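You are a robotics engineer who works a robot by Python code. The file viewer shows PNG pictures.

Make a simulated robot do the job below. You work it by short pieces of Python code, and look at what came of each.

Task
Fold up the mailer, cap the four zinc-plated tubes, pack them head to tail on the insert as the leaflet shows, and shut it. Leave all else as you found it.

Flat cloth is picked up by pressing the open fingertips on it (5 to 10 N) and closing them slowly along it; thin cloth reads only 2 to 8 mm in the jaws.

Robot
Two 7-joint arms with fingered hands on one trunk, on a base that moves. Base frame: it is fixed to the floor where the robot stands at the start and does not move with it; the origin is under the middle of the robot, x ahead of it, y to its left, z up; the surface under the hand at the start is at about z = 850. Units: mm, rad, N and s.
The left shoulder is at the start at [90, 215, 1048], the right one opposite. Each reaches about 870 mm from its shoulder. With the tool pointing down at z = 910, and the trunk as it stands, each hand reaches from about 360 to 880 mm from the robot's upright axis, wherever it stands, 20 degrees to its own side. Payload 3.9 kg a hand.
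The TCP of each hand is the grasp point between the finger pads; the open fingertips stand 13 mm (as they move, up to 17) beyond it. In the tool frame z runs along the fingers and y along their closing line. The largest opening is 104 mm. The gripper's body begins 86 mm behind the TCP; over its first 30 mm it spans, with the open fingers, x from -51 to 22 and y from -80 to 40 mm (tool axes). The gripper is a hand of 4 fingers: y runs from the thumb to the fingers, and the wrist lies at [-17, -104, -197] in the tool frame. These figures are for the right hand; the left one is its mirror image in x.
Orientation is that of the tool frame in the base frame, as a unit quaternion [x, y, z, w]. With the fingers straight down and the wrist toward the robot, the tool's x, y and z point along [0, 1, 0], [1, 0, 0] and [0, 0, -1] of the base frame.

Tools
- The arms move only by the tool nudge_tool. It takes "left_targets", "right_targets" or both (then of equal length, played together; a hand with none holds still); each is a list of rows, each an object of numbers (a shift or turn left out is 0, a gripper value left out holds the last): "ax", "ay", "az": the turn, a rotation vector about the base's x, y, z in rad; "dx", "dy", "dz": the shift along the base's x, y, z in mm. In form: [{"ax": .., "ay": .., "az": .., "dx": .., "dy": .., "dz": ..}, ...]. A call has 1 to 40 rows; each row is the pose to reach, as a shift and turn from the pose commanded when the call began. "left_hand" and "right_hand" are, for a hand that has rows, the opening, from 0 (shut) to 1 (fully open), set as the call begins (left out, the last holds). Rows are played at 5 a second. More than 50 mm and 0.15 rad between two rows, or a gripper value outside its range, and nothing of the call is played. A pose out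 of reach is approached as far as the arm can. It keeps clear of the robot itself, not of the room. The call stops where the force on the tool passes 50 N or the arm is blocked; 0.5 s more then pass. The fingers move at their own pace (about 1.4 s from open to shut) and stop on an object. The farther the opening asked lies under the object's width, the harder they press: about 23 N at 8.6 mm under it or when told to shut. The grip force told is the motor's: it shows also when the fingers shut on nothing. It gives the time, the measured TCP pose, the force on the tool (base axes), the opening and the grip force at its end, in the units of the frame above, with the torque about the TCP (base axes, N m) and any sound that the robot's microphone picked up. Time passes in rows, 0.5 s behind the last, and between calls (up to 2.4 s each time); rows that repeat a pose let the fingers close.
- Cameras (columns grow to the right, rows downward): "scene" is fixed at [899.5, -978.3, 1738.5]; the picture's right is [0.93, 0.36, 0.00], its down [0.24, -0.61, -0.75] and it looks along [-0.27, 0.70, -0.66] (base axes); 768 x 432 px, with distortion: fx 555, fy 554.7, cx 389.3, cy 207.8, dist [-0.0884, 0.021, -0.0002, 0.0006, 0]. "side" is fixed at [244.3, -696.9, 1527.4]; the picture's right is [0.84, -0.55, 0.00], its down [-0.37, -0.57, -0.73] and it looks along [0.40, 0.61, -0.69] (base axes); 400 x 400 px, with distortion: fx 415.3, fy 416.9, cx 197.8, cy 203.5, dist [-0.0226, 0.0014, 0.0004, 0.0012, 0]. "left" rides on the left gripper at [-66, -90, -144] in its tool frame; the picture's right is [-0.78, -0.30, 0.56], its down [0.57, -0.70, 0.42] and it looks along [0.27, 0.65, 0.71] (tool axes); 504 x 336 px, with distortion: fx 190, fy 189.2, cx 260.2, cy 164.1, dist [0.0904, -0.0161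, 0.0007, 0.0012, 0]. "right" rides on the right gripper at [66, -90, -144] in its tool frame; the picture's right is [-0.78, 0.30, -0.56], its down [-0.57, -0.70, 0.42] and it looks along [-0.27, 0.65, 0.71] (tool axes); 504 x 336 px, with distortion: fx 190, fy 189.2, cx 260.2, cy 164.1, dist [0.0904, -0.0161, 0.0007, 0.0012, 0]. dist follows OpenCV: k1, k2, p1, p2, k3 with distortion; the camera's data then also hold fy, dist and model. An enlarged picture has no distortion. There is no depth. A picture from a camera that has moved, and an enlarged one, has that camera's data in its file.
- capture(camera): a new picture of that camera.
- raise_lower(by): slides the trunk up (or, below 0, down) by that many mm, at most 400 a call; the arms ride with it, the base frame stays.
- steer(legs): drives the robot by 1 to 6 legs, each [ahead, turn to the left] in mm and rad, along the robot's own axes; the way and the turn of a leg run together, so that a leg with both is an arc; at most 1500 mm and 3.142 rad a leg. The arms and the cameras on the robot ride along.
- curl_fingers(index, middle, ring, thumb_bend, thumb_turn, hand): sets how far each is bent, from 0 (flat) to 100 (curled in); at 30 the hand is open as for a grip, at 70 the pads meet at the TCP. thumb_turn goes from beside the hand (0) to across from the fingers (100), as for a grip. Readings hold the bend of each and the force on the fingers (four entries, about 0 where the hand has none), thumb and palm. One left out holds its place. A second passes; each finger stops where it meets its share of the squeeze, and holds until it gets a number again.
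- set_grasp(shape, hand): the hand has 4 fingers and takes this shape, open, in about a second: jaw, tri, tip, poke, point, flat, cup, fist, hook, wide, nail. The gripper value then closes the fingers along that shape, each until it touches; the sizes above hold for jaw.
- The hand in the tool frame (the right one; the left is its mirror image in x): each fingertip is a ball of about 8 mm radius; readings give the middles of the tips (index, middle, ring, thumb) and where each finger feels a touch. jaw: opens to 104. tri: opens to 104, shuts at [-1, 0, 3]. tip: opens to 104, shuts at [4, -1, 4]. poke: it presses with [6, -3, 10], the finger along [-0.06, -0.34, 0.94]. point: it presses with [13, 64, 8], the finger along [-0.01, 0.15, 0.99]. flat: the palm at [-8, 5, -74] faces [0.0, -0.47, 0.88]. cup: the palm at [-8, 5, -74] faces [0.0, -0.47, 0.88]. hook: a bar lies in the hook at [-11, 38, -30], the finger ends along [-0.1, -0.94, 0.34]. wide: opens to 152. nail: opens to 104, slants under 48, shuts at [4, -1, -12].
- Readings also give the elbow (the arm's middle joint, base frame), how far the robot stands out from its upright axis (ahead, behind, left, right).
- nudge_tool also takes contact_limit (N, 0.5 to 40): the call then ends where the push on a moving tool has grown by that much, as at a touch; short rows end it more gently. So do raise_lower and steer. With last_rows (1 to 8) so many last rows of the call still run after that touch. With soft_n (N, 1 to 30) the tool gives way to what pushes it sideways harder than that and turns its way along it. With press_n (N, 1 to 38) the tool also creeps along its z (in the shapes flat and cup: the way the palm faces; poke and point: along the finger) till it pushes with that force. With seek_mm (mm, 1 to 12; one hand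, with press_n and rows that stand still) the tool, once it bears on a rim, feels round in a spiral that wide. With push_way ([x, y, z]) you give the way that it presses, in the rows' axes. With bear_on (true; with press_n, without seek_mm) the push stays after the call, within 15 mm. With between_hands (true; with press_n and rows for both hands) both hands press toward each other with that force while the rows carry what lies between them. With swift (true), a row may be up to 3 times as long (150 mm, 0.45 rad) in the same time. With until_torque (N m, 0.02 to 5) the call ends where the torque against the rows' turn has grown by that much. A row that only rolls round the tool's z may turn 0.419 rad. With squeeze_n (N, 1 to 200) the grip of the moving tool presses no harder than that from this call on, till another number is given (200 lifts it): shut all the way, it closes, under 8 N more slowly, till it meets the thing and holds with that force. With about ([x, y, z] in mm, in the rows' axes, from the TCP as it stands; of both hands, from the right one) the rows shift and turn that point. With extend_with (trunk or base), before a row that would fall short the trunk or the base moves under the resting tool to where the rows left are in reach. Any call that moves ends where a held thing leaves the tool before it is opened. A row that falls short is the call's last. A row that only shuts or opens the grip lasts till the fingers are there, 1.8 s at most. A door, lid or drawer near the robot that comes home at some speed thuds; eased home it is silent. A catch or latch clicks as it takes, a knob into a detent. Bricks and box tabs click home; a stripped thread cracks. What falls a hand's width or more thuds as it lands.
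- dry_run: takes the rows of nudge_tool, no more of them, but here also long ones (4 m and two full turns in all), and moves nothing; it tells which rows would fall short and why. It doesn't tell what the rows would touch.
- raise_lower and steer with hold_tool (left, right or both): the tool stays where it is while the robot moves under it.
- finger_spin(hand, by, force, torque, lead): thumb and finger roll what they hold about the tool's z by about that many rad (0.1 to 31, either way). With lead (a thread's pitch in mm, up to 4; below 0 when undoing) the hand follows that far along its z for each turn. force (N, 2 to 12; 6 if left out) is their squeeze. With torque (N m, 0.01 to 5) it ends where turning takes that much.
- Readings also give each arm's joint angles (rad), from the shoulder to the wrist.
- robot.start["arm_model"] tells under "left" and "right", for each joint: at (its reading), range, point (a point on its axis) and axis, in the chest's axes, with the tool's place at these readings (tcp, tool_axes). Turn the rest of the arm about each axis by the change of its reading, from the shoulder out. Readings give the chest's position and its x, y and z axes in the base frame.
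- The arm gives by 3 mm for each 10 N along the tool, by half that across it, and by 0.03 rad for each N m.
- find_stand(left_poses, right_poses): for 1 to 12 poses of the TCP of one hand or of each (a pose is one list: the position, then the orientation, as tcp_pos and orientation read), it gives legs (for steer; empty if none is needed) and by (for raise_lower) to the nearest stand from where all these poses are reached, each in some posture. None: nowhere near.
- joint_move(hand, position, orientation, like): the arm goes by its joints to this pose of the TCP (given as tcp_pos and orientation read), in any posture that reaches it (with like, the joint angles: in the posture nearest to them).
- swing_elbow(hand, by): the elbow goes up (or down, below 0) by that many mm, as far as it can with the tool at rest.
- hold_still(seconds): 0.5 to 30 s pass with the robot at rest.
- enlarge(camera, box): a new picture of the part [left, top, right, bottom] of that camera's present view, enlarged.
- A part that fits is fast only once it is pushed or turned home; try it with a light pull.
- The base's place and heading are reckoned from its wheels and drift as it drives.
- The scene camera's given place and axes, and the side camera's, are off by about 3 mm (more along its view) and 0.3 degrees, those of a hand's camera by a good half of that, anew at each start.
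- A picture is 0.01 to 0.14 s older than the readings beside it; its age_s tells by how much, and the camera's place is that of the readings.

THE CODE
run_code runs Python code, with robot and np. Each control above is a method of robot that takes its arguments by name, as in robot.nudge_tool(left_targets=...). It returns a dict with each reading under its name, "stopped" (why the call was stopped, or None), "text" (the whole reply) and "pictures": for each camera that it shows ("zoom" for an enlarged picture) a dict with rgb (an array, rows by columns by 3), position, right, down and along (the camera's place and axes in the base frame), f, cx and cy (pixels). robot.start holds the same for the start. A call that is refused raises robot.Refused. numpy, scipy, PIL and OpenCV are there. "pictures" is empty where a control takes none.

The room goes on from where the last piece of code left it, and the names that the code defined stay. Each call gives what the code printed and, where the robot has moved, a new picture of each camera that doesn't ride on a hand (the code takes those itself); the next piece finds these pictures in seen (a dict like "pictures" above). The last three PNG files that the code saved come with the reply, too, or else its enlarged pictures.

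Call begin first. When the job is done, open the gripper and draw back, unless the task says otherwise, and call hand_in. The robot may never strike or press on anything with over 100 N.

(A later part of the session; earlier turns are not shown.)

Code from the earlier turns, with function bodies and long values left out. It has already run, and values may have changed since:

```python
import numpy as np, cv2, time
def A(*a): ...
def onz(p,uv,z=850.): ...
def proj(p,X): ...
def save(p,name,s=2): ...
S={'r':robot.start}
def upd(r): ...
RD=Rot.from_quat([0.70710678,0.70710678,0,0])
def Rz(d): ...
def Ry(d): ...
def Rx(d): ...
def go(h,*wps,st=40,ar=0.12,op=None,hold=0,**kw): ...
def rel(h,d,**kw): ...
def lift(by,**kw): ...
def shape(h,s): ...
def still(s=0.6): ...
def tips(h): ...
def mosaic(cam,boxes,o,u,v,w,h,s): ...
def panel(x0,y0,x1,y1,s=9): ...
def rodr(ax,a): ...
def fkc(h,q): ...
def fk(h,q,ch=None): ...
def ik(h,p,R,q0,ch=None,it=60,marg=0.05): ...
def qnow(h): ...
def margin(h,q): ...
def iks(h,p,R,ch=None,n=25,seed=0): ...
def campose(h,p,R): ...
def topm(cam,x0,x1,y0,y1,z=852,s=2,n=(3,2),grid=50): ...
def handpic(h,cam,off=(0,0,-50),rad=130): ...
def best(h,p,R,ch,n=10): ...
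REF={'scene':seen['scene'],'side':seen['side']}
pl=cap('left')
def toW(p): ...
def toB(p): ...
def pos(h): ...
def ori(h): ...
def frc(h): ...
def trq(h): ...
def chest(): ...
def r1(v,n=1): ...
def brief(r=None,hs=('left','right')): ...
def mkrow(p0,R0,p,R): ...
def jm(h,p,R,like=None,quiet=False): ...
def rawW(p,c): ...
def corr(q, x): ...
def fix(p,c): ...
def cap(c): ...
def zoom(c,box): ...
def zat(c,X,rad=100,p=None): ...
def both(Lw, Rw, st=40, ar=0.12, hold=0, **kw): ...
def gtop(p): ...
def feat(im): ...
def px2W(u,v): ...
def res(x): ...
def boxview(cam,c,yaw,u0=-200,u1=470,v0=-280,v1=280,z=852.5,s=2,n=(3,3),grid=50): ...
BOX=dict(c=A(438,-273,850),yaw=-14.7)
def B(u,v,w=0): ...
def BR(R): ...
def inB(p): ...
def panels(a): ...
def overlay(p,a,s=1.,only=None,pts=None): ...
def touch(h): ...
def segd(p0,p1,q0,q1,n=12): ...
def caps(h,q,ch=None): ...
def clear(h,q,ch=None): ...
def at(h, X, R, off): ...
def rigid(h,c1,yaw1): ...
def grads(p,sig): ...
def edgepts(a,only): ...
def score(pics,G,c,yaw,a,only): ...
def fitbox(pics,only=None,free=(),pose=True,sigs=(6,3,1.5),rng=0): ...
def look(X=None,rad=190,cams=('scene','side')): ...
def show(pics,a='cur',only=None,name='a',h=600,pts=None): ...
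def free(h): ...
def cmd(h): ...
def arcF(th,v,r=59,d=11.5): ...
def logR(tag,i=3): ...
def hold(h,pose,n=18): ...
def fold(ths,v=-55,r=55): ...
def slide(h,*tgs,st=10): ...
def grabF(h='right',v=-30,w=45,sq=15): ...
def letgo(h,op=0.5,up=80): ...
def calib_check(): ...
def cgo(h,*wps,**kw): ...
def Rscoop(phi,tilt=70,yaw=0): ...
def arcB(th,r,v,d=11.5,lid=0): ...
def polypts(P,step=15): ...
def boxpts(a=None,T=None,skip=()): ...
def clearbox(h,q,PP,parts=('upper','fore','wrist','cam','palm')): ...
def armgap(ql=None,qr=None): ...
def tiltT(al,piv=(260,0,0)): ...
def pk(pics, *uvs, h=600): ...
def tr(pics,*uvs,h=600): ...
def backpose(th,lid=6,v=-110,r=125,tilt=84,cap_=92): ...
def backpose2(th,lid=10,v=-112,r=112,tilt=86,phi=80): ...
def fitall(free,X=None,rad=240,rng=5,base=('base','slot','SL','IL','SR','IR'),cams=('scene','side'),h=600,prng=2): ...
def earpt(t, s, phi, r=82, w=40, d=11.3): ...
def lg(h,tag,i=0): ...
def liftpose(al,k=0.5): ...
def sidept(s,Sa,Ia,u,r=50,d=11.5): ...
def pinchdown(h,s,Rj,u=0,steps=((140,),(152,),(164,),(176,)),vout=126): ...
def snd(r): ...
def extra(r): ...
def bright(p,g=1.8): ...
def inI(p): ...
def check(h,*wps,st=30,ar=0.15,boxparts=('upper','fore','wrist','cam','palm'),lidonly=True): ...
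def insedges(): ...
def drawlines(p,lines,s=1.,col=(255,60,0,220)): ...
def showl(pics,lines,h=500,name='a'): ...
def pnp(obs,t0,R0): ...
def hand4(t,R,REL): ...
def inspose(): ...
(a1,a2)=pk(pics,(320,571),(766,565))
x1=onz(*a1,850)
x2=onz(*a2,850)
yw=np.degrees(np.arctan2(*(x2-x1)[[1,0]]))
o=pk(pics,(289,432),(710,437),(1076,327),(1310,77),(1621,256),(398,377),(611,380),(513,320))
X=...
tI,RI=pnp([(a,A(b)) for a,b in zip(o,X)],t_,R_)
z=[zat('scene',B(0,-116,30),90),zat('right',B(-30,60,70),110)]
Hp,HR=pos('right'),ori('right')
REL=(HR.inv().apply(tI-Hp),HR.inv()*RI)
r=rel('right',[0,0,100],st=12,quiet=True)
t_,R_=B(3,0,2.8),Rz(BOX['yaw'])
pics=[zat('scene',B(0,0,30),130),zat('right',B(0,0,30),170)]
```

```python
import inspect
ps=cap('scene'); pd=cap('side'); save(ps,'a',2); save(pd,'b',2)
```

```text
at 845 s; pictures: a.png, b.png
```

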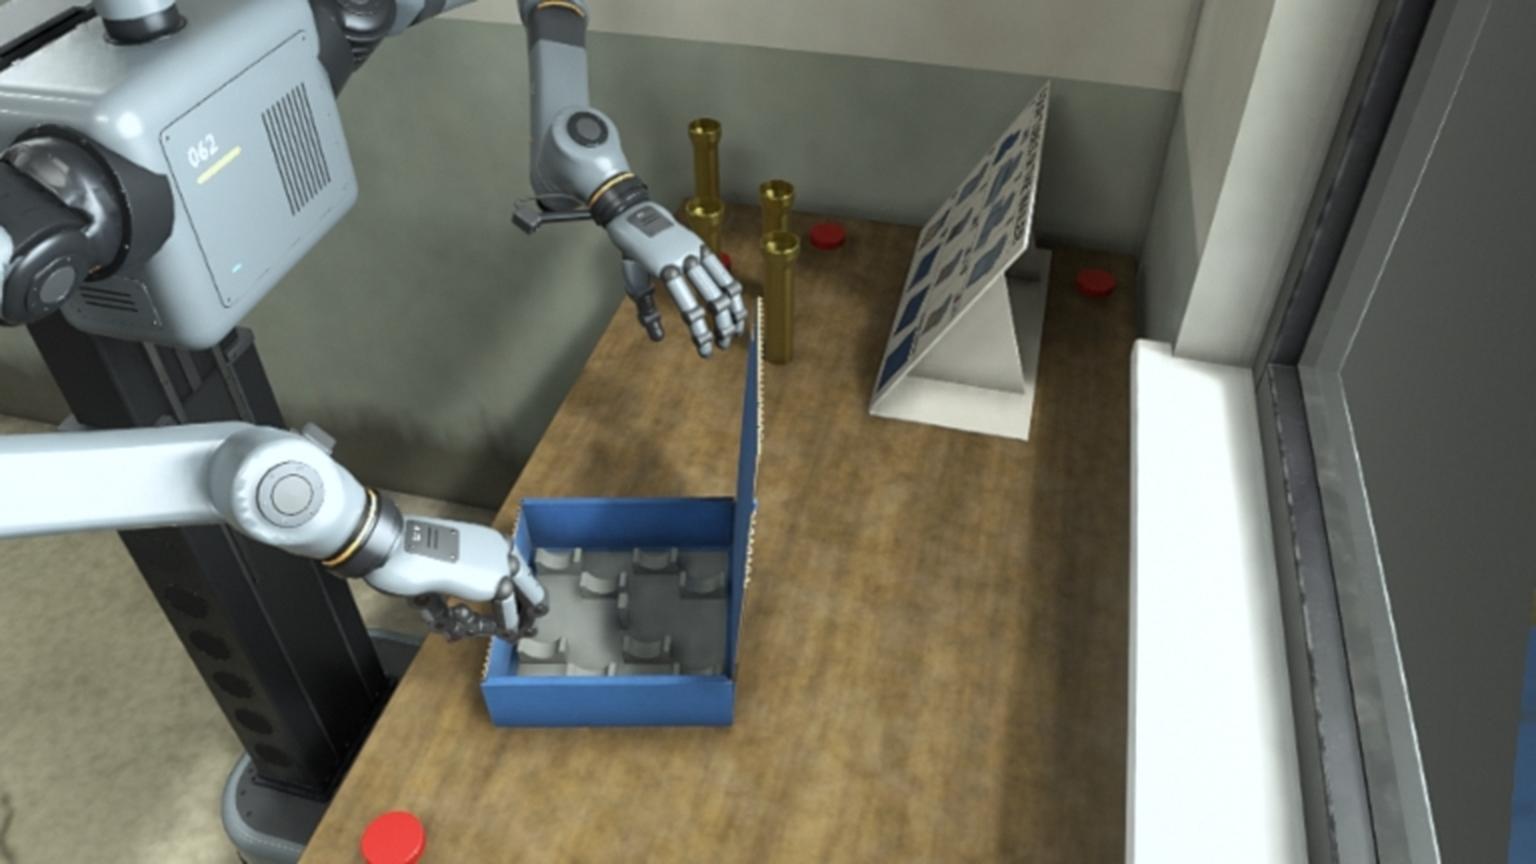

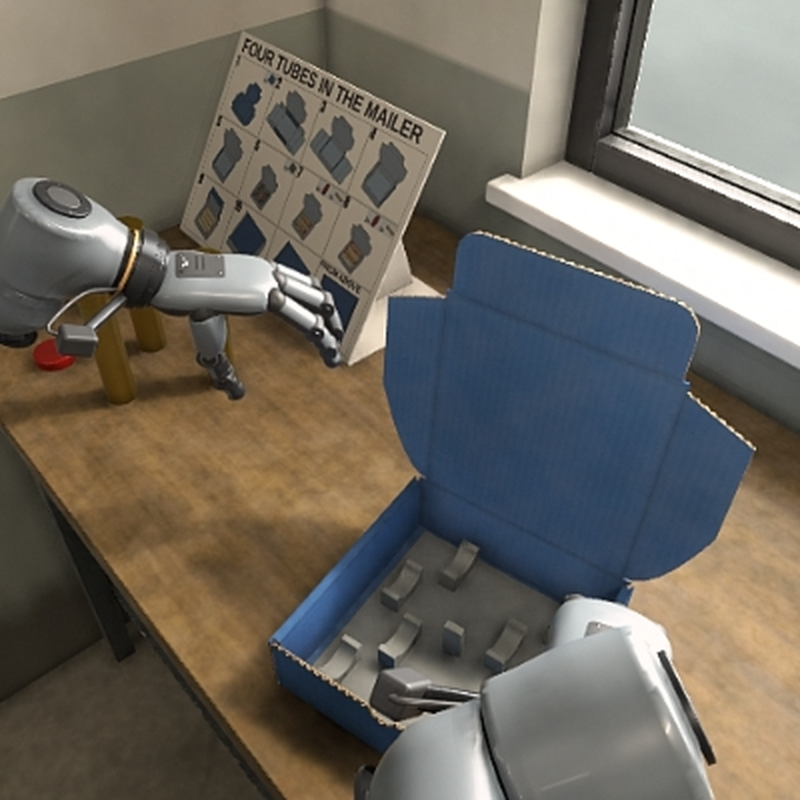

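```python
z1=zoom('side',[130,65,200,135]); save(z1,'a',1); print(z1['rgb'].shape)
z2=zoom('scene',[320,40,440,190]); save(z2,'b',1)
z3=zoom('side',[85,10,230,180]); save(z3,'c',1)
print(r1(pos('left')),r1(pos('right')))
print(S['r'].keys())
```

```text
(400, 400, 3)
[450.1, -230.9, 1038.4] [396.5, -611.0, 1020.3]
dict_keys(['stopped', 'text', 'time_s', 'left_tcp_pos', 'left_orientation', 'left_ft_force', 'left_torque', 'left_opening', 'left_grasp_force', 'left_shape', 'left_bend', 'left_finger forces', 'left_fingertips', 'left_joint angles', 'left_elbow', 'right_tcp_pos', 'right_orientation', 'right_ft_force', 'right_torque', 'right_opening', 'right_grasp_force', 'right_shape', 'right_bend', 'right_finger forces', 'right_fingertips', 'right_joint angles', 'right_elbow', "right joints allow a turn about the tool's z of", 'trunk travel left (down, up)', 'robot x, y, heading', 'stands out', 'chest position', 'chest axes', 'pictures'])
at 845 s; pictures: a.png, b.png, c.png
```

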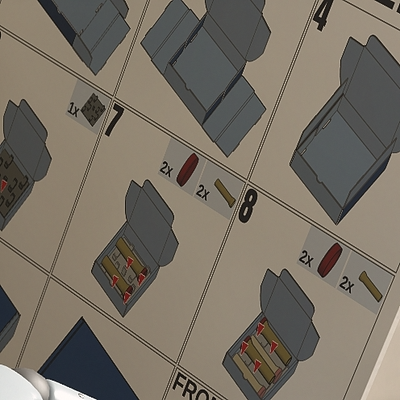

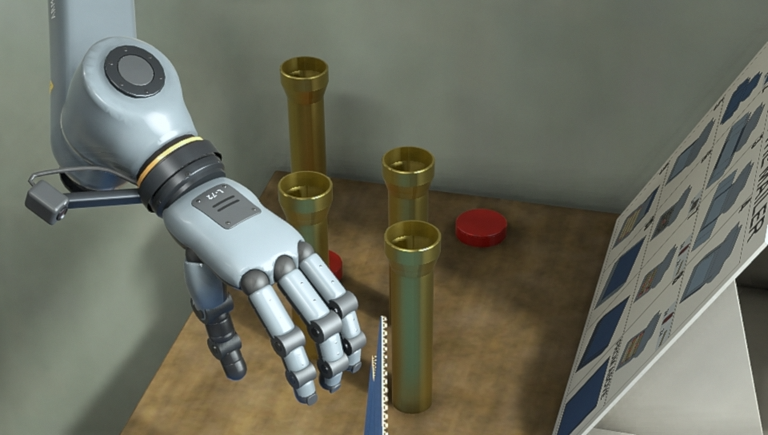

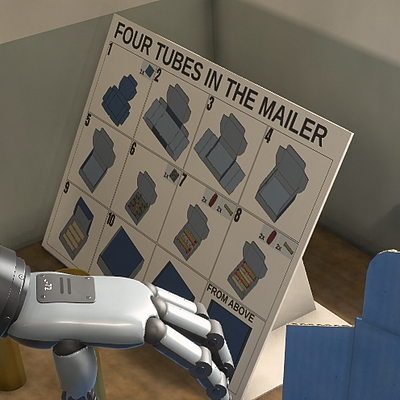

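```python
def tl(h): return ori(h).inv().apply(tips(h)-pos(h))
print(r1(tl('right')), S['r']['right_bend'], S['r']['right_opening'])
print(r1(tl('left')), S['r']['left_opening'])
print(S['r']['stands out'], S['r']['chest position'], S['r']['trunk travel left (down, up)'])
print(r1((ori('right')*RD.inv()).as_rotvec()*57.3), r1((ori('left')*RD.inv()).as_rotvec()*57.3))
for yaw in (-30,-15,0,15,30):
    print(yaw); check('right',([333,-728,1000],Rz(yaw)*RD),([333,-728,863],Rz(yaw)*RD))
z=zoom('scene',[150,372,257,432]); save(z,'a',1)
z=zoom('scene',[0,330,768,432]); save(z,'b',1)
print(type(REF), REF.keys() if hasattr(REF,'keys') else len(REF))
```

```text
[[8.6, 21.8, 3.4], [-11.5, 23.5, 4.0], [-30.2, -7.8, -54.2], [-0.5, -24.9, 2.0]] [59.0, 59.0, 95.0, 57.0, 100.0] 31.0
[[-10.7, 45.5, 4.3], [10.5, 47.1, 3.7], [32.9, 47.9, -0.8], [0.3, -48.5, 3.0]] 78.6
[550.0, 240.0, 568.0, 583.0] [15.9, -342.7, 1300.7] [-754.0, 186.0]
[-0.0, -0.2, 24.4] [-5.4, -19.7, -29.4]
-30
check right IK FAIL (81, 'palm-table') box (166, 'palm-DR') jm 0.05 q [-1.1, 2.5, -0.1, 2.2, -0.2, -0.7, 3.0]
-15
check right IK FAIL (51, 'palm-table') box (171, 'palm-DR') jm 0.05 q [-0.6, 1.3, -0.4, 2.2, -0.1, -0.7, 1.5]
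0
check right IK FAIL (51, 'palm-table') box (170, 'palm-DR') jm 0.05 q [-0.7, 1.2, -0.2, 2.2, 0.2, -0.5, 0.9]
15
check right ok (51, 'palm-table') box (170, 'palm-DR') jm 0.05 q [-0.7, 1.2, -0.1, 2.2, 0.6, -0.5, 0.4]
30
check right ok (51, 'palm-table') box (169, 'palm-DR') jm 0.05 q [-0.6, 1.5, -0.2, 2.1, 1.1, -0.3, -0.0]
<class 'dict'> dict_keys(['scene', 'side'])
at 845 s; pictures: a.png, b.png
```

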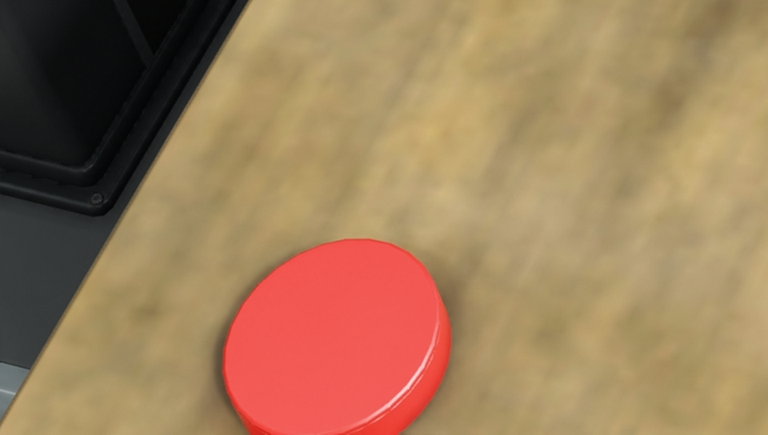

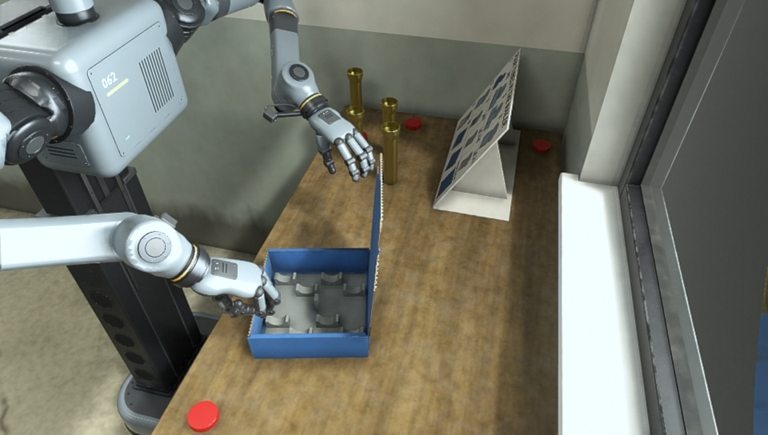

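```python
lift(70)
Rc1=Rz(10)*RD
cgo('right',([333,-728,1020],Rc1),([333,-728,910],Rc1),op=0.72)
p=cap('right'); z=zat('right',np.array([333,-728,860.]),60); save(p,'a',1.5); save(z,'b',1.5)
print(r1(tl('right')))
```

```text
t 846.7 stopped: None
  left p [450.1, -230.5, 1109.1] y [0.82, -0.47, 0.35] z [0.3, -0.17, -0.94] F [0.2, 0.1, 0.1] op 78.6 g 0.1 ff [0.0, 0.0, 0.0, 0.0, 0.0, 0.1]
  right p [398.0, -611.3, 1090.9] y [0.91, 0.41, 0.0] z [0.0, 0.0, -1.0] F [-0.6, 0.3, -0.3] op 31.0 g 0.0 ff [0.1, 0.1, 0.0, 0.0, 0.0, 0.0]
[17.3, -341.0, 1372.2]
check right ok (98, 'palm-table') box (175, 'palm-DR') jm 0.05 q [-0.7, 1.2, -0.2, 2.1, 0.4, -0.4, 0.5]
t 848.7 stopped: None
  right p [329.3, -726.0, 910.9] y [0.98, 0.17, -0.0] z [-0.0, 0.0, -1.0] F [0.1, -0.3, -0.7] op 71.8 g 0.0 ff [0.0, 0.1, 0.1, 0.0, 0.1, 0.0]
[[11.0, 45.2, 4.0], [-10.5, 44.7, 3.7], [-30.2, -7.8, -54.2], [0.4, -46.4, 1.8]]
at 849 s; pictures: scene, side, a.png, b.png
```

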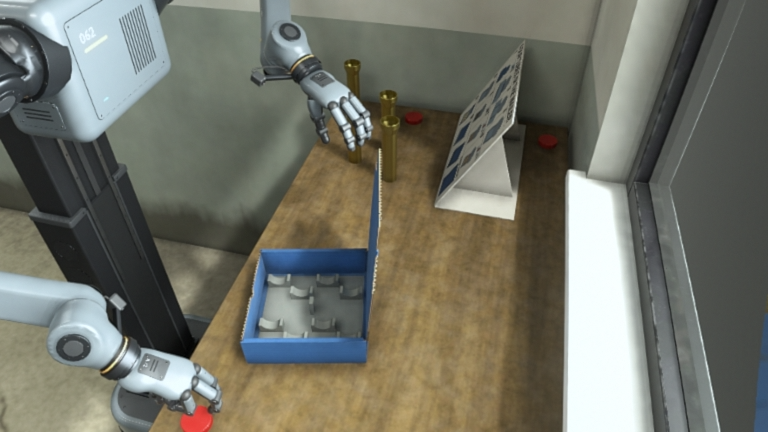

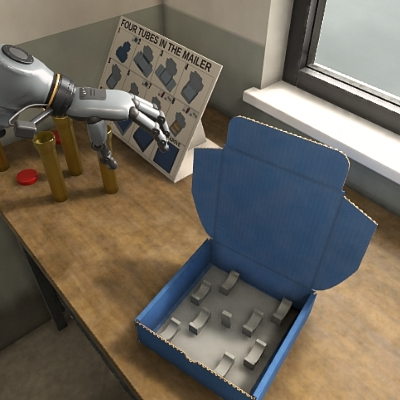

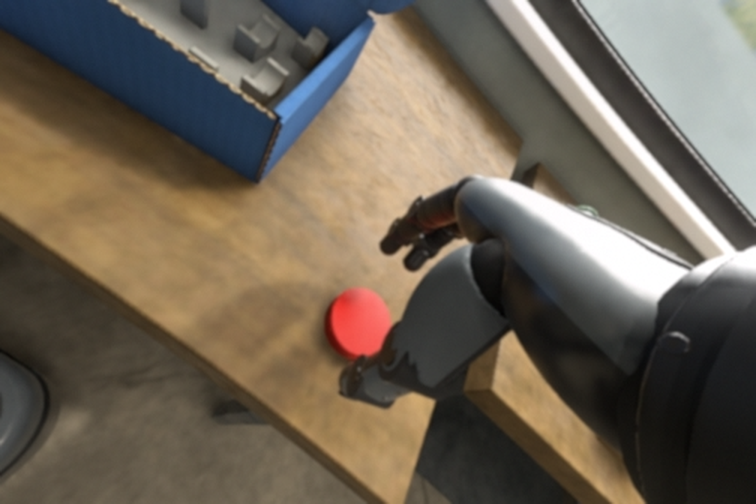

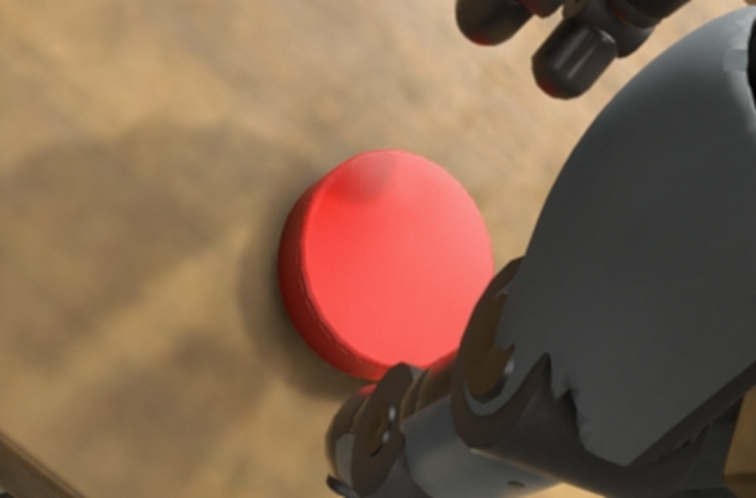

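```python
import cv2
from scipy.optimize import least_squares
def redpts(p,X,rad=45):
    im=p['rgb'].astype(float); s=(im[...,0]-im[...,1])/(im[...,0]+15)
    s=cv2.GaussianBlur(s,(0,0),0.8)
    m=((s>0.36)&(im[...,0]>35)&(im[...,1]-im[...,2]<0.12*im[...,0]+6)).astype(np.uint8)
    m=cv2.morphologyEx(m,cv2.MORPH_OPEN,np.ones((3,3),np.uint8))
    cs,_=cv2.findContours(m,cv2.RETR_EXTERNAL,cv2.CHAIN_APPROX_NONE)
    c0=proj(p,np.array([X]))[0]; rp=p['f']*rad/np.linalg.norm(X-p['position'])
    P=[c[:,0].astype(float) for c in cs if cv2.contourArea(c)>0.02*rp*rp and np.linalg.norm(c[:,0].mean(0)-c0)<rp]
    P=np.vstack(P); H,W=m.shape
    P=P[(P[:,0]>1)&(P[:,0]<W-2)&(P[:,1]>1)&(P[:,1]<H-2)]
    return P
TH=np.linspace(0,2*np.pi,73)
def circ(c,r,Rm=None,dz=0):
    P=np.c_[r*np.cos(TH),r*np.sin(TH),0*TH+dz]
    return (P if Rm is None else Rm.apply(P))+c
def hulld(p,W,P):
    uv=proj(p,W).astype(np.float32); h=cv2.convexHull(uv,returnPoints=False)[:,0]; V=proj(p,W)[h]
    E=np.roll(V,-1,0)-V; N=np.c_[E[:,1],-E[:,0]]; N/=np.linalg.norm(N,axis=1)[:,None]+1e-12
    if ((V.mean(0)-V)*N).sum(1).mean()>0: N=-N
    return (P@N.T-(V*N).sum(1)).max(1)+0.5
CAPR,CAPH=26.,15.
def capW(c,r=None,h=None,Rm=None):
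    r=r or CAPR; h=h or CAPH
    return np.vstack([circ(c,r,Rm),circ(c,r,Rm,h-0.8),circ(c,r-0.8,Rm,h)])
def fitcap(pics,c,free='xy',Rm=None,showit=True,name='a'):
    # c = centre of the cap's lower rim
    c=np.array(c,float); Ps=[redpts(p,c+[0,0,7]) for p in pics]; keys='xyzrhab'
    x0=np.r_[c,CAPR,CAPH,0,0]; idx=[keys.index(k) for k in free]
    def un(v):
        x=x0.copy(); x[idx]=v; R_=Rx(x[5])*Ry(x[6]); return x,(R_ if Rm is None else R_*Rm)
    def res(v):
        x,R_=un(v); W=capW(x[:3],x[3],x[4],R_)
        d=np.concatenate([hulld(p,W,P)*np.linalg.norm(c-p['position'])/p['f'] for p,P in zip(pics,Ps)])
        return np.where(d<0,-np.sqrt(2*sc*sc*np.log1p(d*d/(2*sc*sc))),d*1.0)
    v=x0[idx]
    for sc in (2,0.7,0.2): v=least_squares(res,v,diff_step=None,x_scale=1.0,loss='soft_l1',f_scale=0.5).x
    x,R_=un(v); W=capW(x[:3],x[3],x[4],R_)
    d=np.concatenate([hulld(p,W,P)*np.linalg.norm(c-p['position'])/p['f'] for p,P in zip(pics,Ps)])
    print('cap',r1(x),'inl',round((abs(d)<0.4).mean(),2))
    if showit: showl2(pics,[circ(x[:3],x[3],R_),circ(x[:3],x[3],R_,x[4])],name=name)
    return x
def showl2(pics,lines,h=450,name='a'):
    ims=[drawlines(p,lines,h/p['rgb'].shape[0],col=(0,255,255,200)) for p in pics]; hh=min(i.shape[0] for i in ims); save(np.hstack([i[:hh] for i in ims]),name,1)
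def goto(h,p,R,**kw):
    go(h,(np.array(p,float),R),quiet=True,**kw)
    e=pos(h)-p; print('goto',h,r1(pos(h)),'err',r1(e),r1((ori(h)*R.inv()).as_rotvec()*57.3))
z1=zat('right',np.array([333,-728,860.]),60)
x=fitcap([z1],[333,-728,850],'xyrh')
go('right',([360,-760,900],Rz(25)*RD),quiet=True); print(r1(pos('right')))
z2=zat('right',np.array([333,-728,860.]),60)
x=fitcap([z2],[333,-728,850],'xyrh')
x=fitcap([z1,z2],[333,-728,850],'xyrh')
x=fitcap([z1,z2],[333,-728,850],'xyzrh')
```

```text
cap [337.5, -734.9, 850.0, 28.7, 6.4, 0.0, 0.0] inl 0.51
[362.7, -763.3, 899.2]
cap [336.4, -731.5, 850.0, 26.0, 14.3, 0.0, 0.0] inl 0.95
cap [334.1, -732.0, 850.0, 26.1, 17.6, 0.0, 0.0] inl 0.29
cap [334.0, -732.0, 854.5, 26.1, 13.1, 0.0, 0.0] inl 0.4
at 850 s; pictures: scene, side, a.png
```

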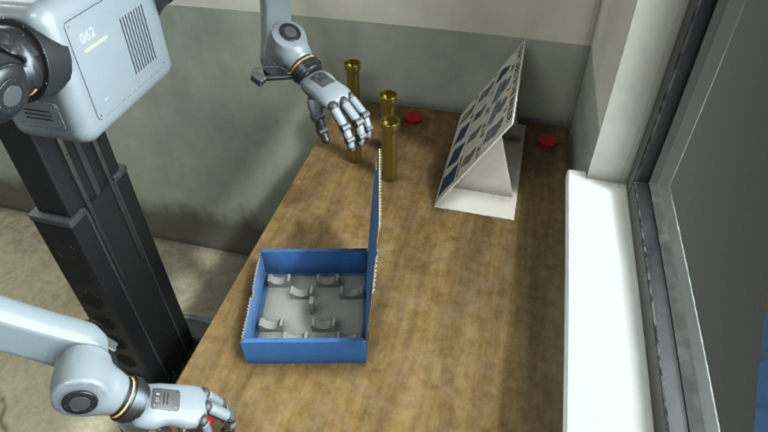

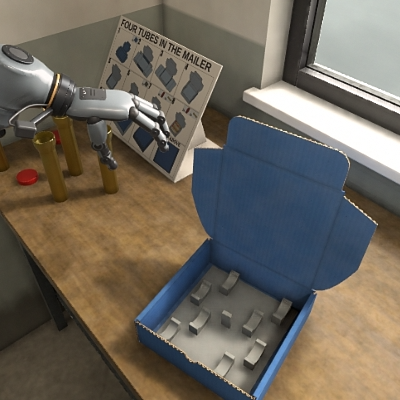

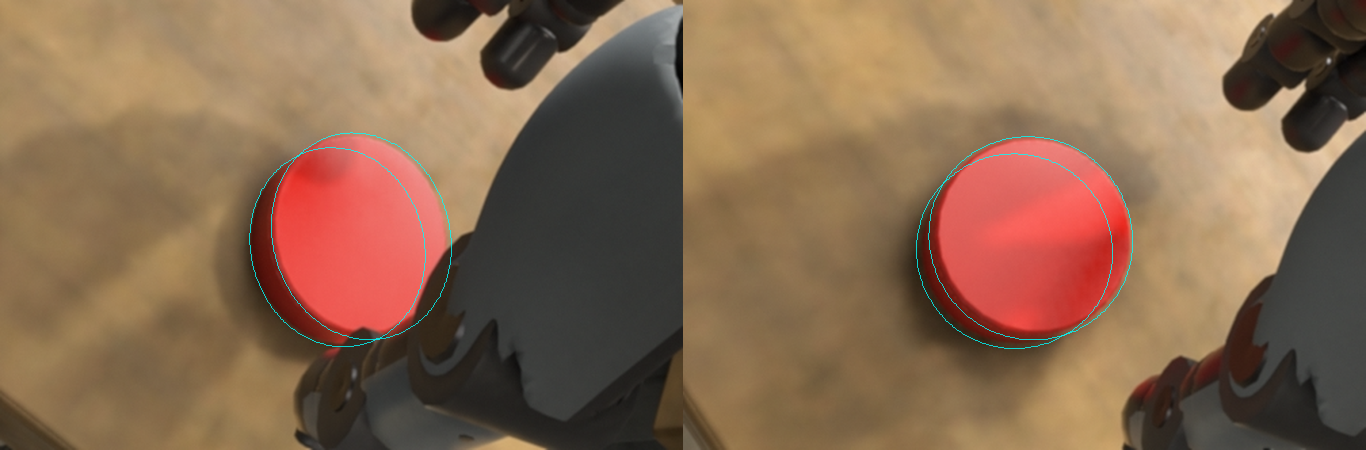

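```python
def redpts(p,X,rad=45):
    im=p['rgb'].astype(float); s=(im[...,0]-im[...,1])/(im[...,0]+15)
    s=cv2.GaussianBlur(s,(0,0),0.8)
    m=((s>0.33)&(im[...,0]>35)&(im[...,1]-im[...,2]<0.12*im[...,0]+6)).astype(np.uint8)
    m=cv2.morphologyEx(m,cv2.MORPH_OPEN,np.ones((5,5),np.uint8))
    cs,_=cv2.findContours(m,cv2.RETR_EXTERNAL,cv2.CHAIN_APPROX_NONE)
    c0=proj(p,np.array([X]))[0]; rp=p['f']*rad/np.linalg.norm(X-p['position'])
    cs=[c for c in cs if np.linalg.norm(c[:,0].mean(0)-c0)<rp]
    P=max(cs,key=cv2.contourArea)[:,0].astype(float); H,W=m.shape
    return P[(P[:,0]>1)&(P[:,0]<W-2)&(P[:,1]>1)&(P[:,1]<H-2)]
def settle(h,n=4):
    for i in range(n):
        p0=pos(h); robot_r=robot.hold_still(seconds=0.6); upd(robot_r)
        if np.linalg.norm(pos(h)-p0)<0.25: break
def goto(h,p,R,**kw):
    p=np.array(p,float); go(h,(p,R),quiet=True,**kw); settle(h)
    print('goto',h,r1(pos(h)),'err',r1(pos(h)-p),r1((ori(h)*R.inv()).as_rotvec()*57.3),S['r']['stopped'] or '')
CAPH=14.3
settle('right'); print(r1(pos('right')))
z2=zat('right',np.array([333,-728,860.]),60)
x=fitcap([z2],[333,-728,850],'xyrh')
goto('right',[340,-745,905],Rz(5)*RD)
z1=zat('right',np.array([333,-728,860.]),60)
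x=fitcap([z1],[333,-728,850],'xyrh')
x=fitcap([z1,z2],[333,-728,850],'xyrh')
x=fitcap([z1,z2],[333,-728,850],'xyzrh')
```

```text
[362.8, -763.0, 899.0]
cap [336.4, -731.4, 850.0, 26.0, 14.6, 0.0, 0.0] inl 0.97
goto right [338.9, -743.9, 906.2] err [-1.1, 1.1, 1.2] [0.2, -0.3, -0.1] 
cap [335.6, -732.4, 850.0, 25.8, 14.5, 0.0, 0.0] inl 0.95
cap [335.1, -731.6, 850.0, 25.6, 17.5, 0.0, 0.0] inl 0.49
cap [334.2, -731.5, 853.4, 25.3, 16.0, 0.0, 0.0] inl 0.61
at 853 s; pictures: scene, side, a.png
```

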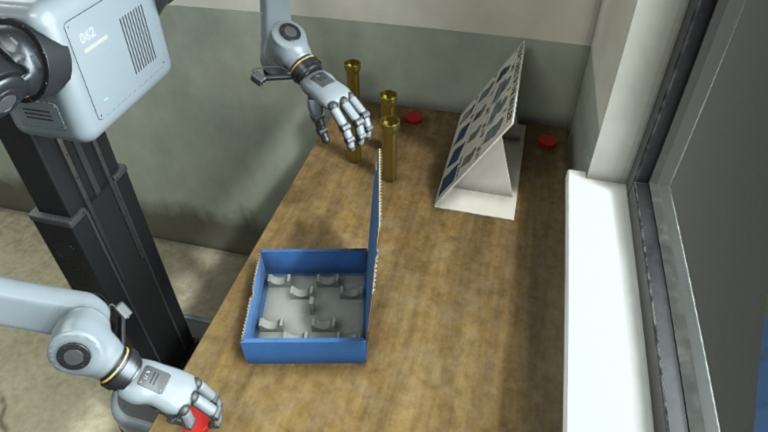

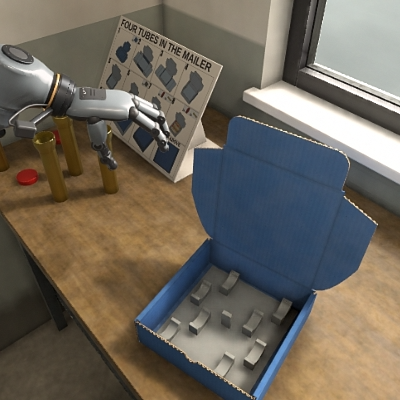

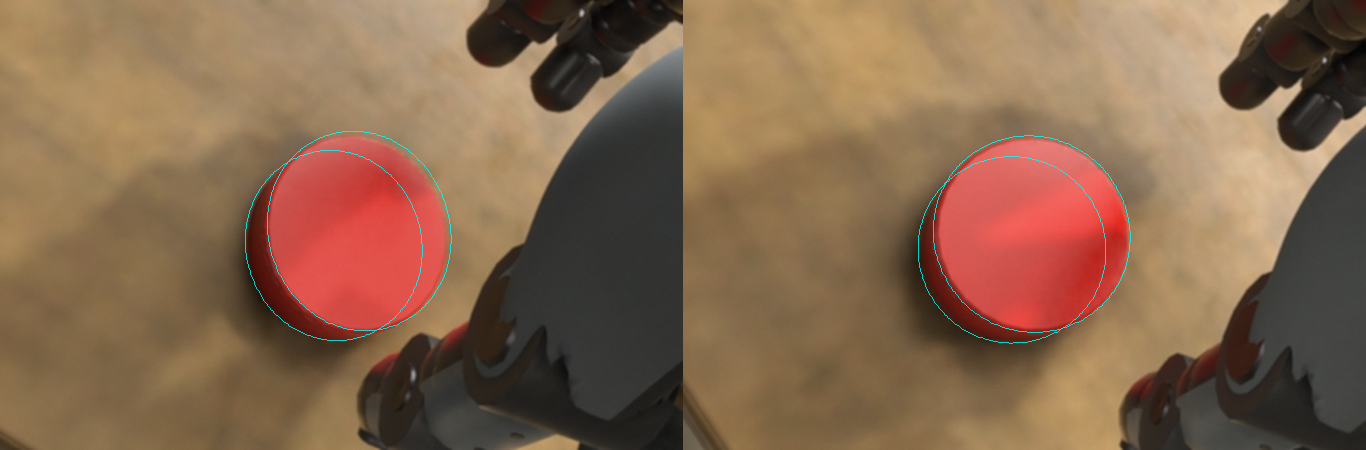

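```python
Rc1=Rz(5)*RD
goto('right',[335.6,-732,885],Rc1)
go('right',([335.6,-732,856],Rc1),st=4,contact_limit=2.5); print(r1(tips('right')),touch('right'))
```

```text
goto right [336.7, -730.8, 889.0] err [1.1, 1.2, 4.0] [0.1, 0.4, -0.1] 
t 857.2 stopped: stopped in row 8 (right hand): the force on the tool changed by as much as was asked; the commanded pose now lies on the row's line, as far along as the tool got
  right p [334.9, -731.8, 862.6] y [1.0, 0.09, -0.0] z [-0.0, -0.0, -1.0] F [-0.1, 0.2, 0.6] op 72.2 g 0.1 ff [0.1, 1.2, 0.0, 0.1, 0.0, 0.0]
   right_touch : [None, [-10.0, 44.3, 13.0], None, None]
   stopped in row 8 (right hand) : the force on the tool changed by as much as was asked; the commanded pose now lies on the row's line, as far along as the tool got
[[379.0, -716.9, 858.6], [380.4, -738.4, 858.9], [329.8, -762.4, 916.9], [289.2, -736.7, 860.2]] [None, [-136.7, -249.7, -0.4], None, None]
at 857 s; pictures: scene, side
```

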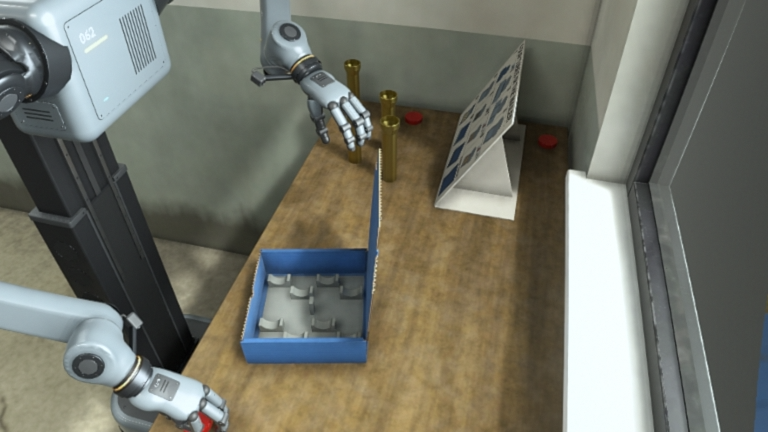

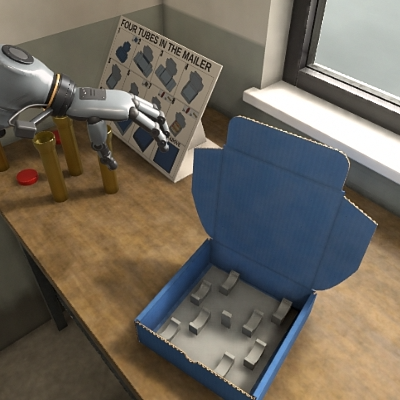

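```python
rel('right',[0,0,1.0],quiet=True)
go('right',None,hold=6,op=0.0,squeeze_n=16)
print(r1(tips('right')),r1(tl('right')),S['r']['right_touch'])
c0=np.array([335.6,-732,850.]); z=zat('right',c0+[0,0,8],50); x=fitcap([z],c0,'xy'); 
Ptab=(pos('right'),ori('right'))
print('cap in tool',r1(ori('right').inv().apply(x[:3]-pos('right'))))
rel('right',[0,0,40],st=10); settle('right')
c1=x[:3]+pos('right')-Ptab[0]; z2=zat('right',c1+[0,0,8],50); x2=fitcap([z2],c1,'xy',name='b'); print('cap in tool',r1(ori('right').inv().apply(x2[:3]-pos('right'))))
x2=fitcap([z2],c1,'xyzab',name='b')
```

```text
t 860.3 stopped: None
  right p [336.6, -732.4, 864.2] y [1.0, 0.09, -0.0] z [-0.0, -0.0, -1.0] F [1.0, -0.1, -0.3] op 43.8 g 16.3 ff [7.6, 7.2, 0.0, 0.0, 14.6, 0.0]
   left_mean force : [-0.09, -0.04, -0.04]
   right_mean force : [0.23, 0.0, 0.21]
   right_touch : [[7.2, 25.3, 3.9], [-9.6, 26.3, 4.8], None, [-1.0, -25.6, 2.8]]
[[364.8, -720.8, 860.8], [368.5, -740.4, 860.7], [333.0, -762.3, 925.9], [305.7, -736.5, 861.1]] [[9.1, 29.1, 3.3], [-10.7, 31.0, 3.5], [-29.5, -6.3, -61.7], [-1.4, -31.2, 3.2]] [[7.2, 25.3, 3.9], [-9.6, 26.3, 4.8], None, [-1.0, -25.6, 2.8]]
cap [336.2, -734.6, 850.0, 26.0, 14.3, 0.0, 0.0] inl 0.37
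cap in tool [-2.1, -0.6, 14.2]
t 861.5 stopped: None
  right p [335.3, -731.9, 903.0] y [1.0, 0.09, -0.0] z [-0.0, -0.0, -1.0] F [0.5, -0.1, -0.3] op 44.1 g 15.8 ff [7.6, 7.3, 0.0, 0.1, 14.6, 0.0]
   right_touch : [[6.7, 24.9, 3.9], [-10.2, 26.0, 4.6], None, [-0.4, -25.6, 3.2]]
cap [338.2, -735.2, 888.6, 26.0, 14.3, 0.0, 0.0] inl 0.5
cap in tool [-3.6, 2.2, 14.2]
cap [338.9, -735.6, 888.0, 26.0, 14.3, -1.0, -2.0] inl 0.53
at 863 s; pictures: scene, side, a.png, b.png
```

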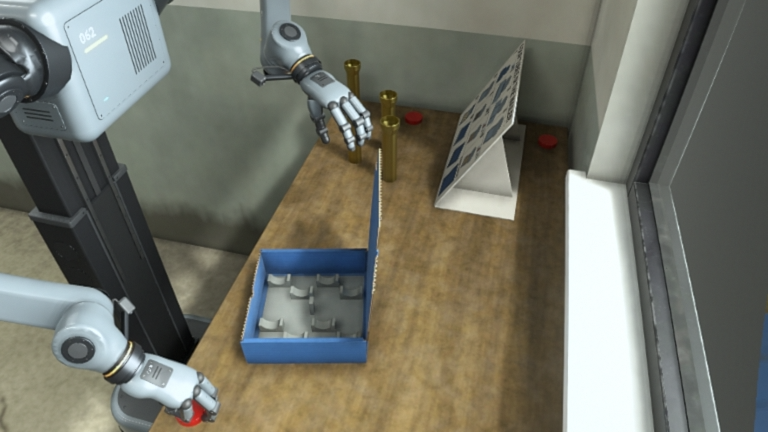

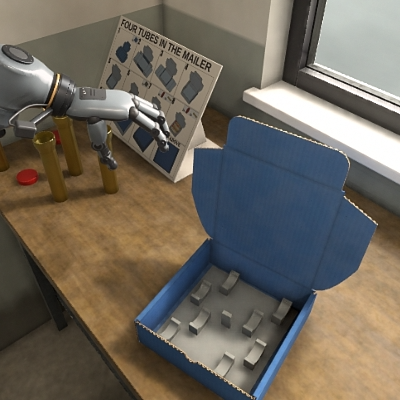

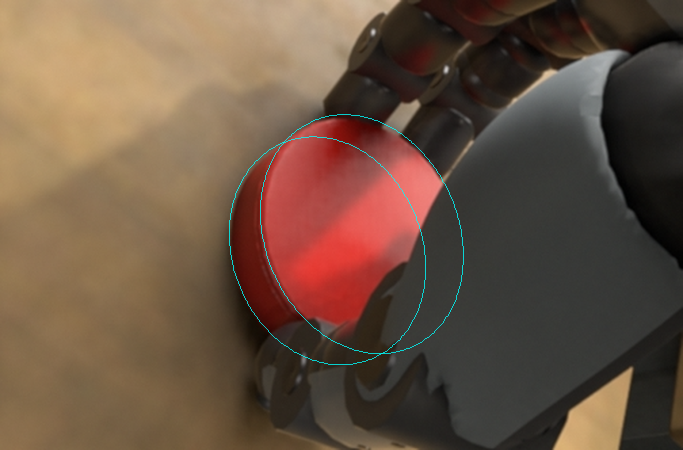

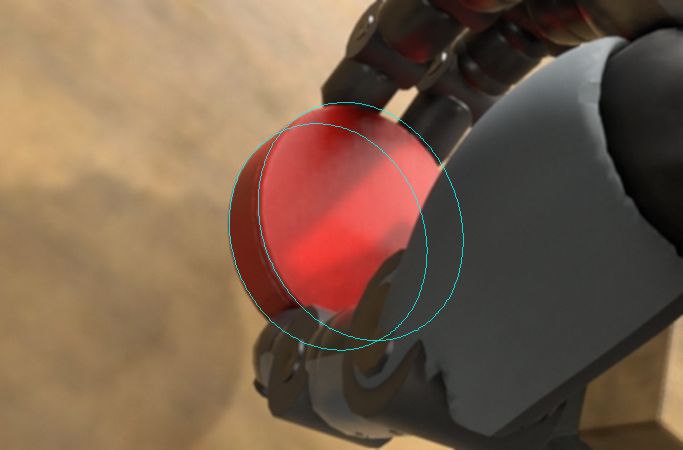

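```python
for q,(P_,R_) in ((z,Ptab),(z2,(pos('right'),ori('right')))):
    print(r1(R_.inv().apply(q['position']-P_),2), r1(R_.inv().apply(q['along']),4), r1(R_.inv().apply(q['right']),4), q['f'],q['cx'],q['cy'],q['rgb'].shape, q.keys())
# rectified views in the tool frame on the plane of the cap top
def toolrect(q,P_,R_,zt,s=6,w=45):
    g=np.arange(-w,w,1/s); X,Y=np.meshgrid(-g,-g)
    W=R_.apply(np.c_[X.ravel(),Y.ravel(),np.full(X.size,zt)])+P_
    uv=proj(q,W).astype(np.float32).reshape(X.shape+(2,))
    return cv2.remap(q['rgb'],uv[...,0],uv[...,1],cv2.INTER_LINEAR)
a=toolrect(z,*Ptab,0); b=toolrect(z2,pos('right'),ori('right'),0)
for im in (a,b): cv2.circle(im,(270,270),156,(0,255,255),1)
save(np.hstack([a,b]),'a',1)
```

```text
[66.7, -90.64, -144.8] [-0.2736, 0.6399, 0.7182] [-0.7764, 0.2938, -0.5575] 619.5 274.9 46.1 (332, 504, 3) dict_keys(['position', 'right', 'down', 'along', 'f', 'cx', 'cy', 'age_s', 'rgb', 'cam', 'raw'])
[65.6, -88.94, -145.51] [-0.2714, 0.6415, 0.7176] [-0.7759, 0.2953, -0.5574] 620.4 273.2 36.3 (332, 504, 3) dict_keys(['position', 'right', 'down', 'along', 'f', 'cx', 'cy', 'age_s', 'rgb', 'cam', 'raw'])
at 863 s; pictures: a.png
```

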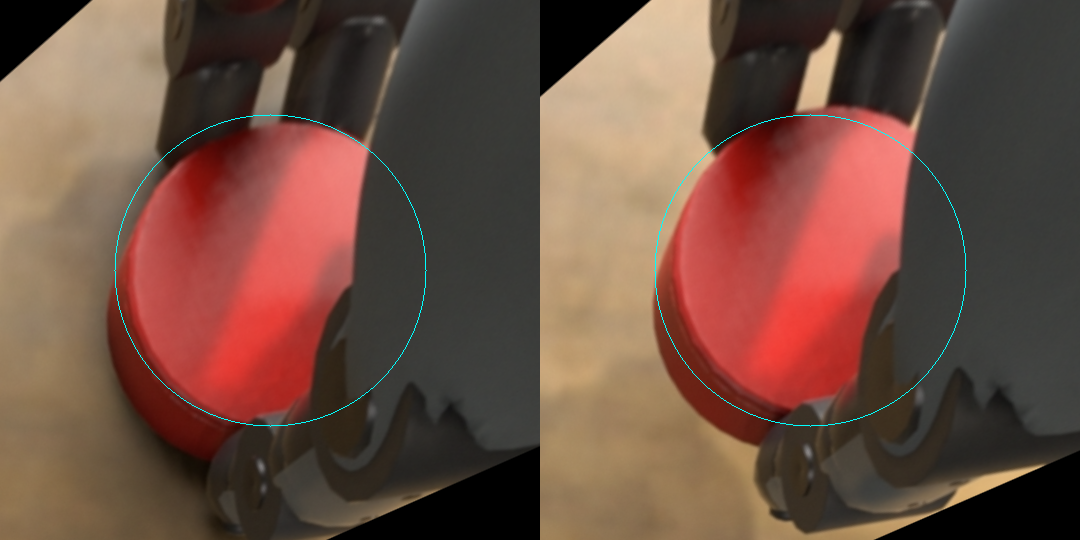

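```python
cgo('right',([335,-725,1090],Rz(10)*RD),quiet=True)
cgo('left',([420,-60,1120],Rz(-15)*RD),([400,60,1120],Rz(-10)*RD),quiet=True)
shape('left','tri'); settle('left')
print(S['r']['stands out'],r1(A.inv().apply(S['r']['left_elbow'])) if hasattr(A,'inv') else S['r']['left_elbow'])
pl=cap('left'); save(pl,'a',2)
zs=zat('scene',np.array([420,120,960.]),200); zd=zat('side',np.array([420,120,960.]),200); save(zs,'b',1.3); save(zd,'c',2)
```

```text
Traceback (most recent call last):
  File "code116", line 1, in <module>
    cgo('right',([335,-725,1090],Rz(10)*RD),quiet=True)
    ~~~^^^^^^^^^^^^^^^^^^^^^^^^^^^^^^^^^^^^^^^^^^^^^^^^
  File "code42", line 3, in cgo
    if not check(h,*wps): raise RuntimeError('check failed')
           ~~~~~^^^^^^^^
  File "code96", line 7, in check
    PP=boxpts(skip=('base','F','FL','FR','BL','BR','SL','SR','IL','IR','B') if lidonly else ('base',))
ValueError: setting an array element with a sequence. The requested array has an inhomogeneous shape after 1 dimensions. The detected shape was (3,) + inhomogeneous part.
at 863 s; pictures: none, as the robot has not moved
```

```python
import types,dis
def gl(c):
    s={i.argval for i in dis.get_instructions(c) if i.opname=='LOAD_GLOBAL'}
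    for k in c.co_consts:
        if isinstance(k,types.CodeType): s|=gl(k)
    return s
G=globals(); use={}
for n,f in list(G.items()):
    if isinstance(f,types.FunctionType) and f.__globals__ is G:
        for g in gl(f.__code__):
            if g in G and not isinstance(G[g],(types.FunctionType,types.ModuleType,type)): use.setdefault(g,[]).append(n)
for g in use: print(g,use[g][:8])
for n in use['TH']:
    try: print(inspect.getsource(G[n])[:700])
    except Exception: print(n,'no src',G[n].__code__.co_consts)
```

```text
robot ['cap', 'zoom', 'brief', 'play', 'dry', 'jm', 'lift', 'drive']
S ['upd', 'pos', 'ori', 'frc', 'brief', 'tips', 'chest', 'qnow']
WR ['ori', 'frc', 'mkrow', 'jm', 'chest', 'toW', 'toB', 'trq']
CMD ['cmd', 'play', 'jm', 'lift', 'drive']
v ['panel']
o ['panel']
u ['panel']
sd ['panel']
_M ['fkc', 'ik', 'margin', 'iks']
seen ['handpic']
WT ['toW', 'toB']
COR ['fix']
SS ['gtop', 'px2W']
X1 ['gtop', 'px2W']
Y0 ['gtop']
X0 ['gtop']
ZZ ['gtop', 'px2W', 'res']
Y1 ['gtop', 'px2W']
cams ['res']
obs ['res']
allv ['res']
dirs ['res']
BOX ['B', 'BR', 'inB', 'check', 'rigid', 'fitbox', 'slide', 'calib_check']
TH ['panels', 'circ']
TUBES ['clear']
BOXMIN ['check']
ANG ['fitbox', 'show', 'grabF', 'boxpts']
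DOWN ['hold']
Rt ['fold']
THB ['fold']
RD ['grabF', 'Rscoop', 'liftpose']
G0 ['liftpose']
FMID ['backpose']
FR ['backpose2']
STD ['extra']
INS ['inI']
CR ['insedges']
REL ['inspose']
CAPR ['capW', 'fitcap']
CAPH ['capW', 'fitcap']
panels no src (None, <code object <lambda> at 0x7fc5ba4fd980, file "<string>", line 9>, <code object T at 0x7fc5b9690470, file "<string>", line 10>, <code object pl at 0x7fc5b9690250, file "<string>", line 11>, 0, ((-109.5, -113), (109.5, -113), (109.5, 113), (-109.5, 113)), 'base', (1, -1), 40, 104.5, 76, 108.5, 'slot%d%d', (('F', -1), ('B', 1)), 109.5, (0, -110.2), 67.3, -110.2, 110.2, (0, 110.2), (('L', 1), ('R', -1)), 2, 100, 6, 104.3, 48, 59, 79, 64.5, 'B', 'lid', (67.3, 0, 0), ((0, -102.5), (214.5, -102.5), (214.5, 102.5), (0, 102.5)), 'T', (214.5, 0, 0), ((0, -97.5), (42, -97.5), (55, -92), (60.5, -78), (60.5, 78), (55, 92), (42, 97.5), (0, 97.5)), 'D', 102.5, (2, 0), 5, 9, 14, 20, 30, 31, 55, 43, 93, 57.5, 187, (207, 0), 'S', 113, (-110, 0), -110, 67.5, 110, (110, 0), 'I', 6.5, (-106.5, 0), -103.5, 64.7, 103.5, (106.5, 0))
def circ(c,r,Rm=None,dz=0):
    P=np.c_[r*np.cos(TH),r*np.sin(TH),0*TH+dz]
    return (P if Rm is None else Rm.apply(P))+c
at 863 s; pictures: none, as the robot has not moved
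```

```python
ins=list(dis.get_instructions(panels))
for i,I_ in enumerate(ins):
    if I_.argval=='TH': print(' '.join(f"{j.opname}:{j.argrepr}" for j in ins[max(0,i-5):i+6]))
for k in panels.__code__.co_consts:
    if isinstance(k,types.CodeType):
        ins=list(dis.get_instructions(k))
        for i,I_ in enumerate(ins):
            if I_.argval=='TH': print(k.co_name,' '.join(f"{j.opname}:{j.argrepr}" for j in ins[max(0,i-5):i+6]))
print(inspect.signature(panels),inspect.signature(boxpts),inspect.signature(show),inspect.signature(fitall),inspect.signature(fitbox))
```

```text
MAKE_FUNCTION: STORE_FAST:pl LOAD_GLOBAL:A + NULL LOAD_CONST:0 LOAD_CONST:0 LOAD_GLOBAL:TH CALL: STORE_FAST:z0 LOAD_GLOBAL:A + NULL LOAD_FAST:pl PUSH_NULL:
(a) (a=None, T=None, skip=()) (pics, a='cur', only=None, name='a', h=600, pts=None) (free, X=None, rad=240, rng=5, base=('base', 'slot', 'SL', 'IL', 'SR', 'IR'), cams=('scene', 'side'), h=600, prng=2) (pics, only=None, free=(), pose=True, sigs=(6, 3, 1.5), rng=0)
at 863 s; pictures: none, as the robot has not moved
```

```python
TH=2.8; TT_=np.linspace(0,2*np.pi,73)
def circ(c,r,Rm=None,dz=0):
    P=np.c_[r*np.cos(TT_),r*np.sin(TT_),0*TT_+dz]
    return (P if Rm is None else Rm.apply(P))+c
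cgo('right',([335,-725,1090],Rz(10)*RD),quiet=True)
cgo('left',([420,-60,1120],Rz(-15)*RD),([400,60,1120],Rz(-10)*RD),quiet=True)
shape('left','tri'); settle('left')
print(S['r']['stands out'],S['r']['left_elbow'])
pl_=cap('left'); save(pl_,'a',2)
zs=zat('scene',np.array([420,120,960.]),200); zd=zat('side',np.array([420,120,960.]),200); save(zs,'b',1.3); save(zd,'c',2)
```

```text
check right IK FAIL (118, 'palm-table') box (250, 'palm-DR') jm 0.05 q [-1.1, 1.3, 0.6, 2.5, 1.0, -0.7, 0.4]
Traceback (most recent call last):
  File "code119", line 5, in <module>
    cgo('right',([335,-725,1090],Rz(10)*RD),quiet=True)
    ~~~^^^^^^^^^^^^^^^^^^^^^^^^^^^^^^^^^^^^^^^^^^^^^^^^
  File "code42", line 3, in cgo
    if not check(h,*wps): raise RuntimeError('check failed')
                          ^^^^^^^^^^^^^^^^^^^^^^^^^^^^^^^^^^
RuntimeError: check failed
at 863 s; pictures: none, as the robot has not moved
```

```python
cgo('right',([340,-725,970],Rz(10)*RD),([410,-600,1030],Rz(25)*RD),quiet=True)
cgo('left',([450,-60,1110],Rz(-15)*RD),([450,60,1110],Rz(-10)*RD),quiet=True)
shape('left','tri'); settle('left')
print(S['r']['stands out'],S['r']['left_elbow'])
pl_=cap('left'); save(pl_,'a',2)
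zs=zat('scene',np.array([420,120,960.]),200); zd=zat('side',np.array([420,120,960.]),200); save(zs,'b',1.3); save(zd,'c',2)
```

```text
check right ok (114, 'palm-table') box (139, 'palm-DR') jm 0.15 q [-0.2, 1.3, -0.4, 2.4, 0.7, -0.8, 0.5]
check left ok (118, 'palm-tubeA') box (108, 'palm-DL') jm 0.06 q [1.0, 2.0, -1.5, 2.3, 1.1, -0.4, 0.7]
tri [[-11.6, 57.8, 2.6], [11.4, 58.7, 5.0], [30.2, -6.9, -51.3], [0.4, -59.7, 0.3]] [32.0, 31.0, 93.0, 36.0, 97.0]
[557.0, 240.0, 566.0, 578.0] [23.4, 157.7, 1478.3]
at 869 s; pictures: scene, side, a.png, b.png, c.png
```

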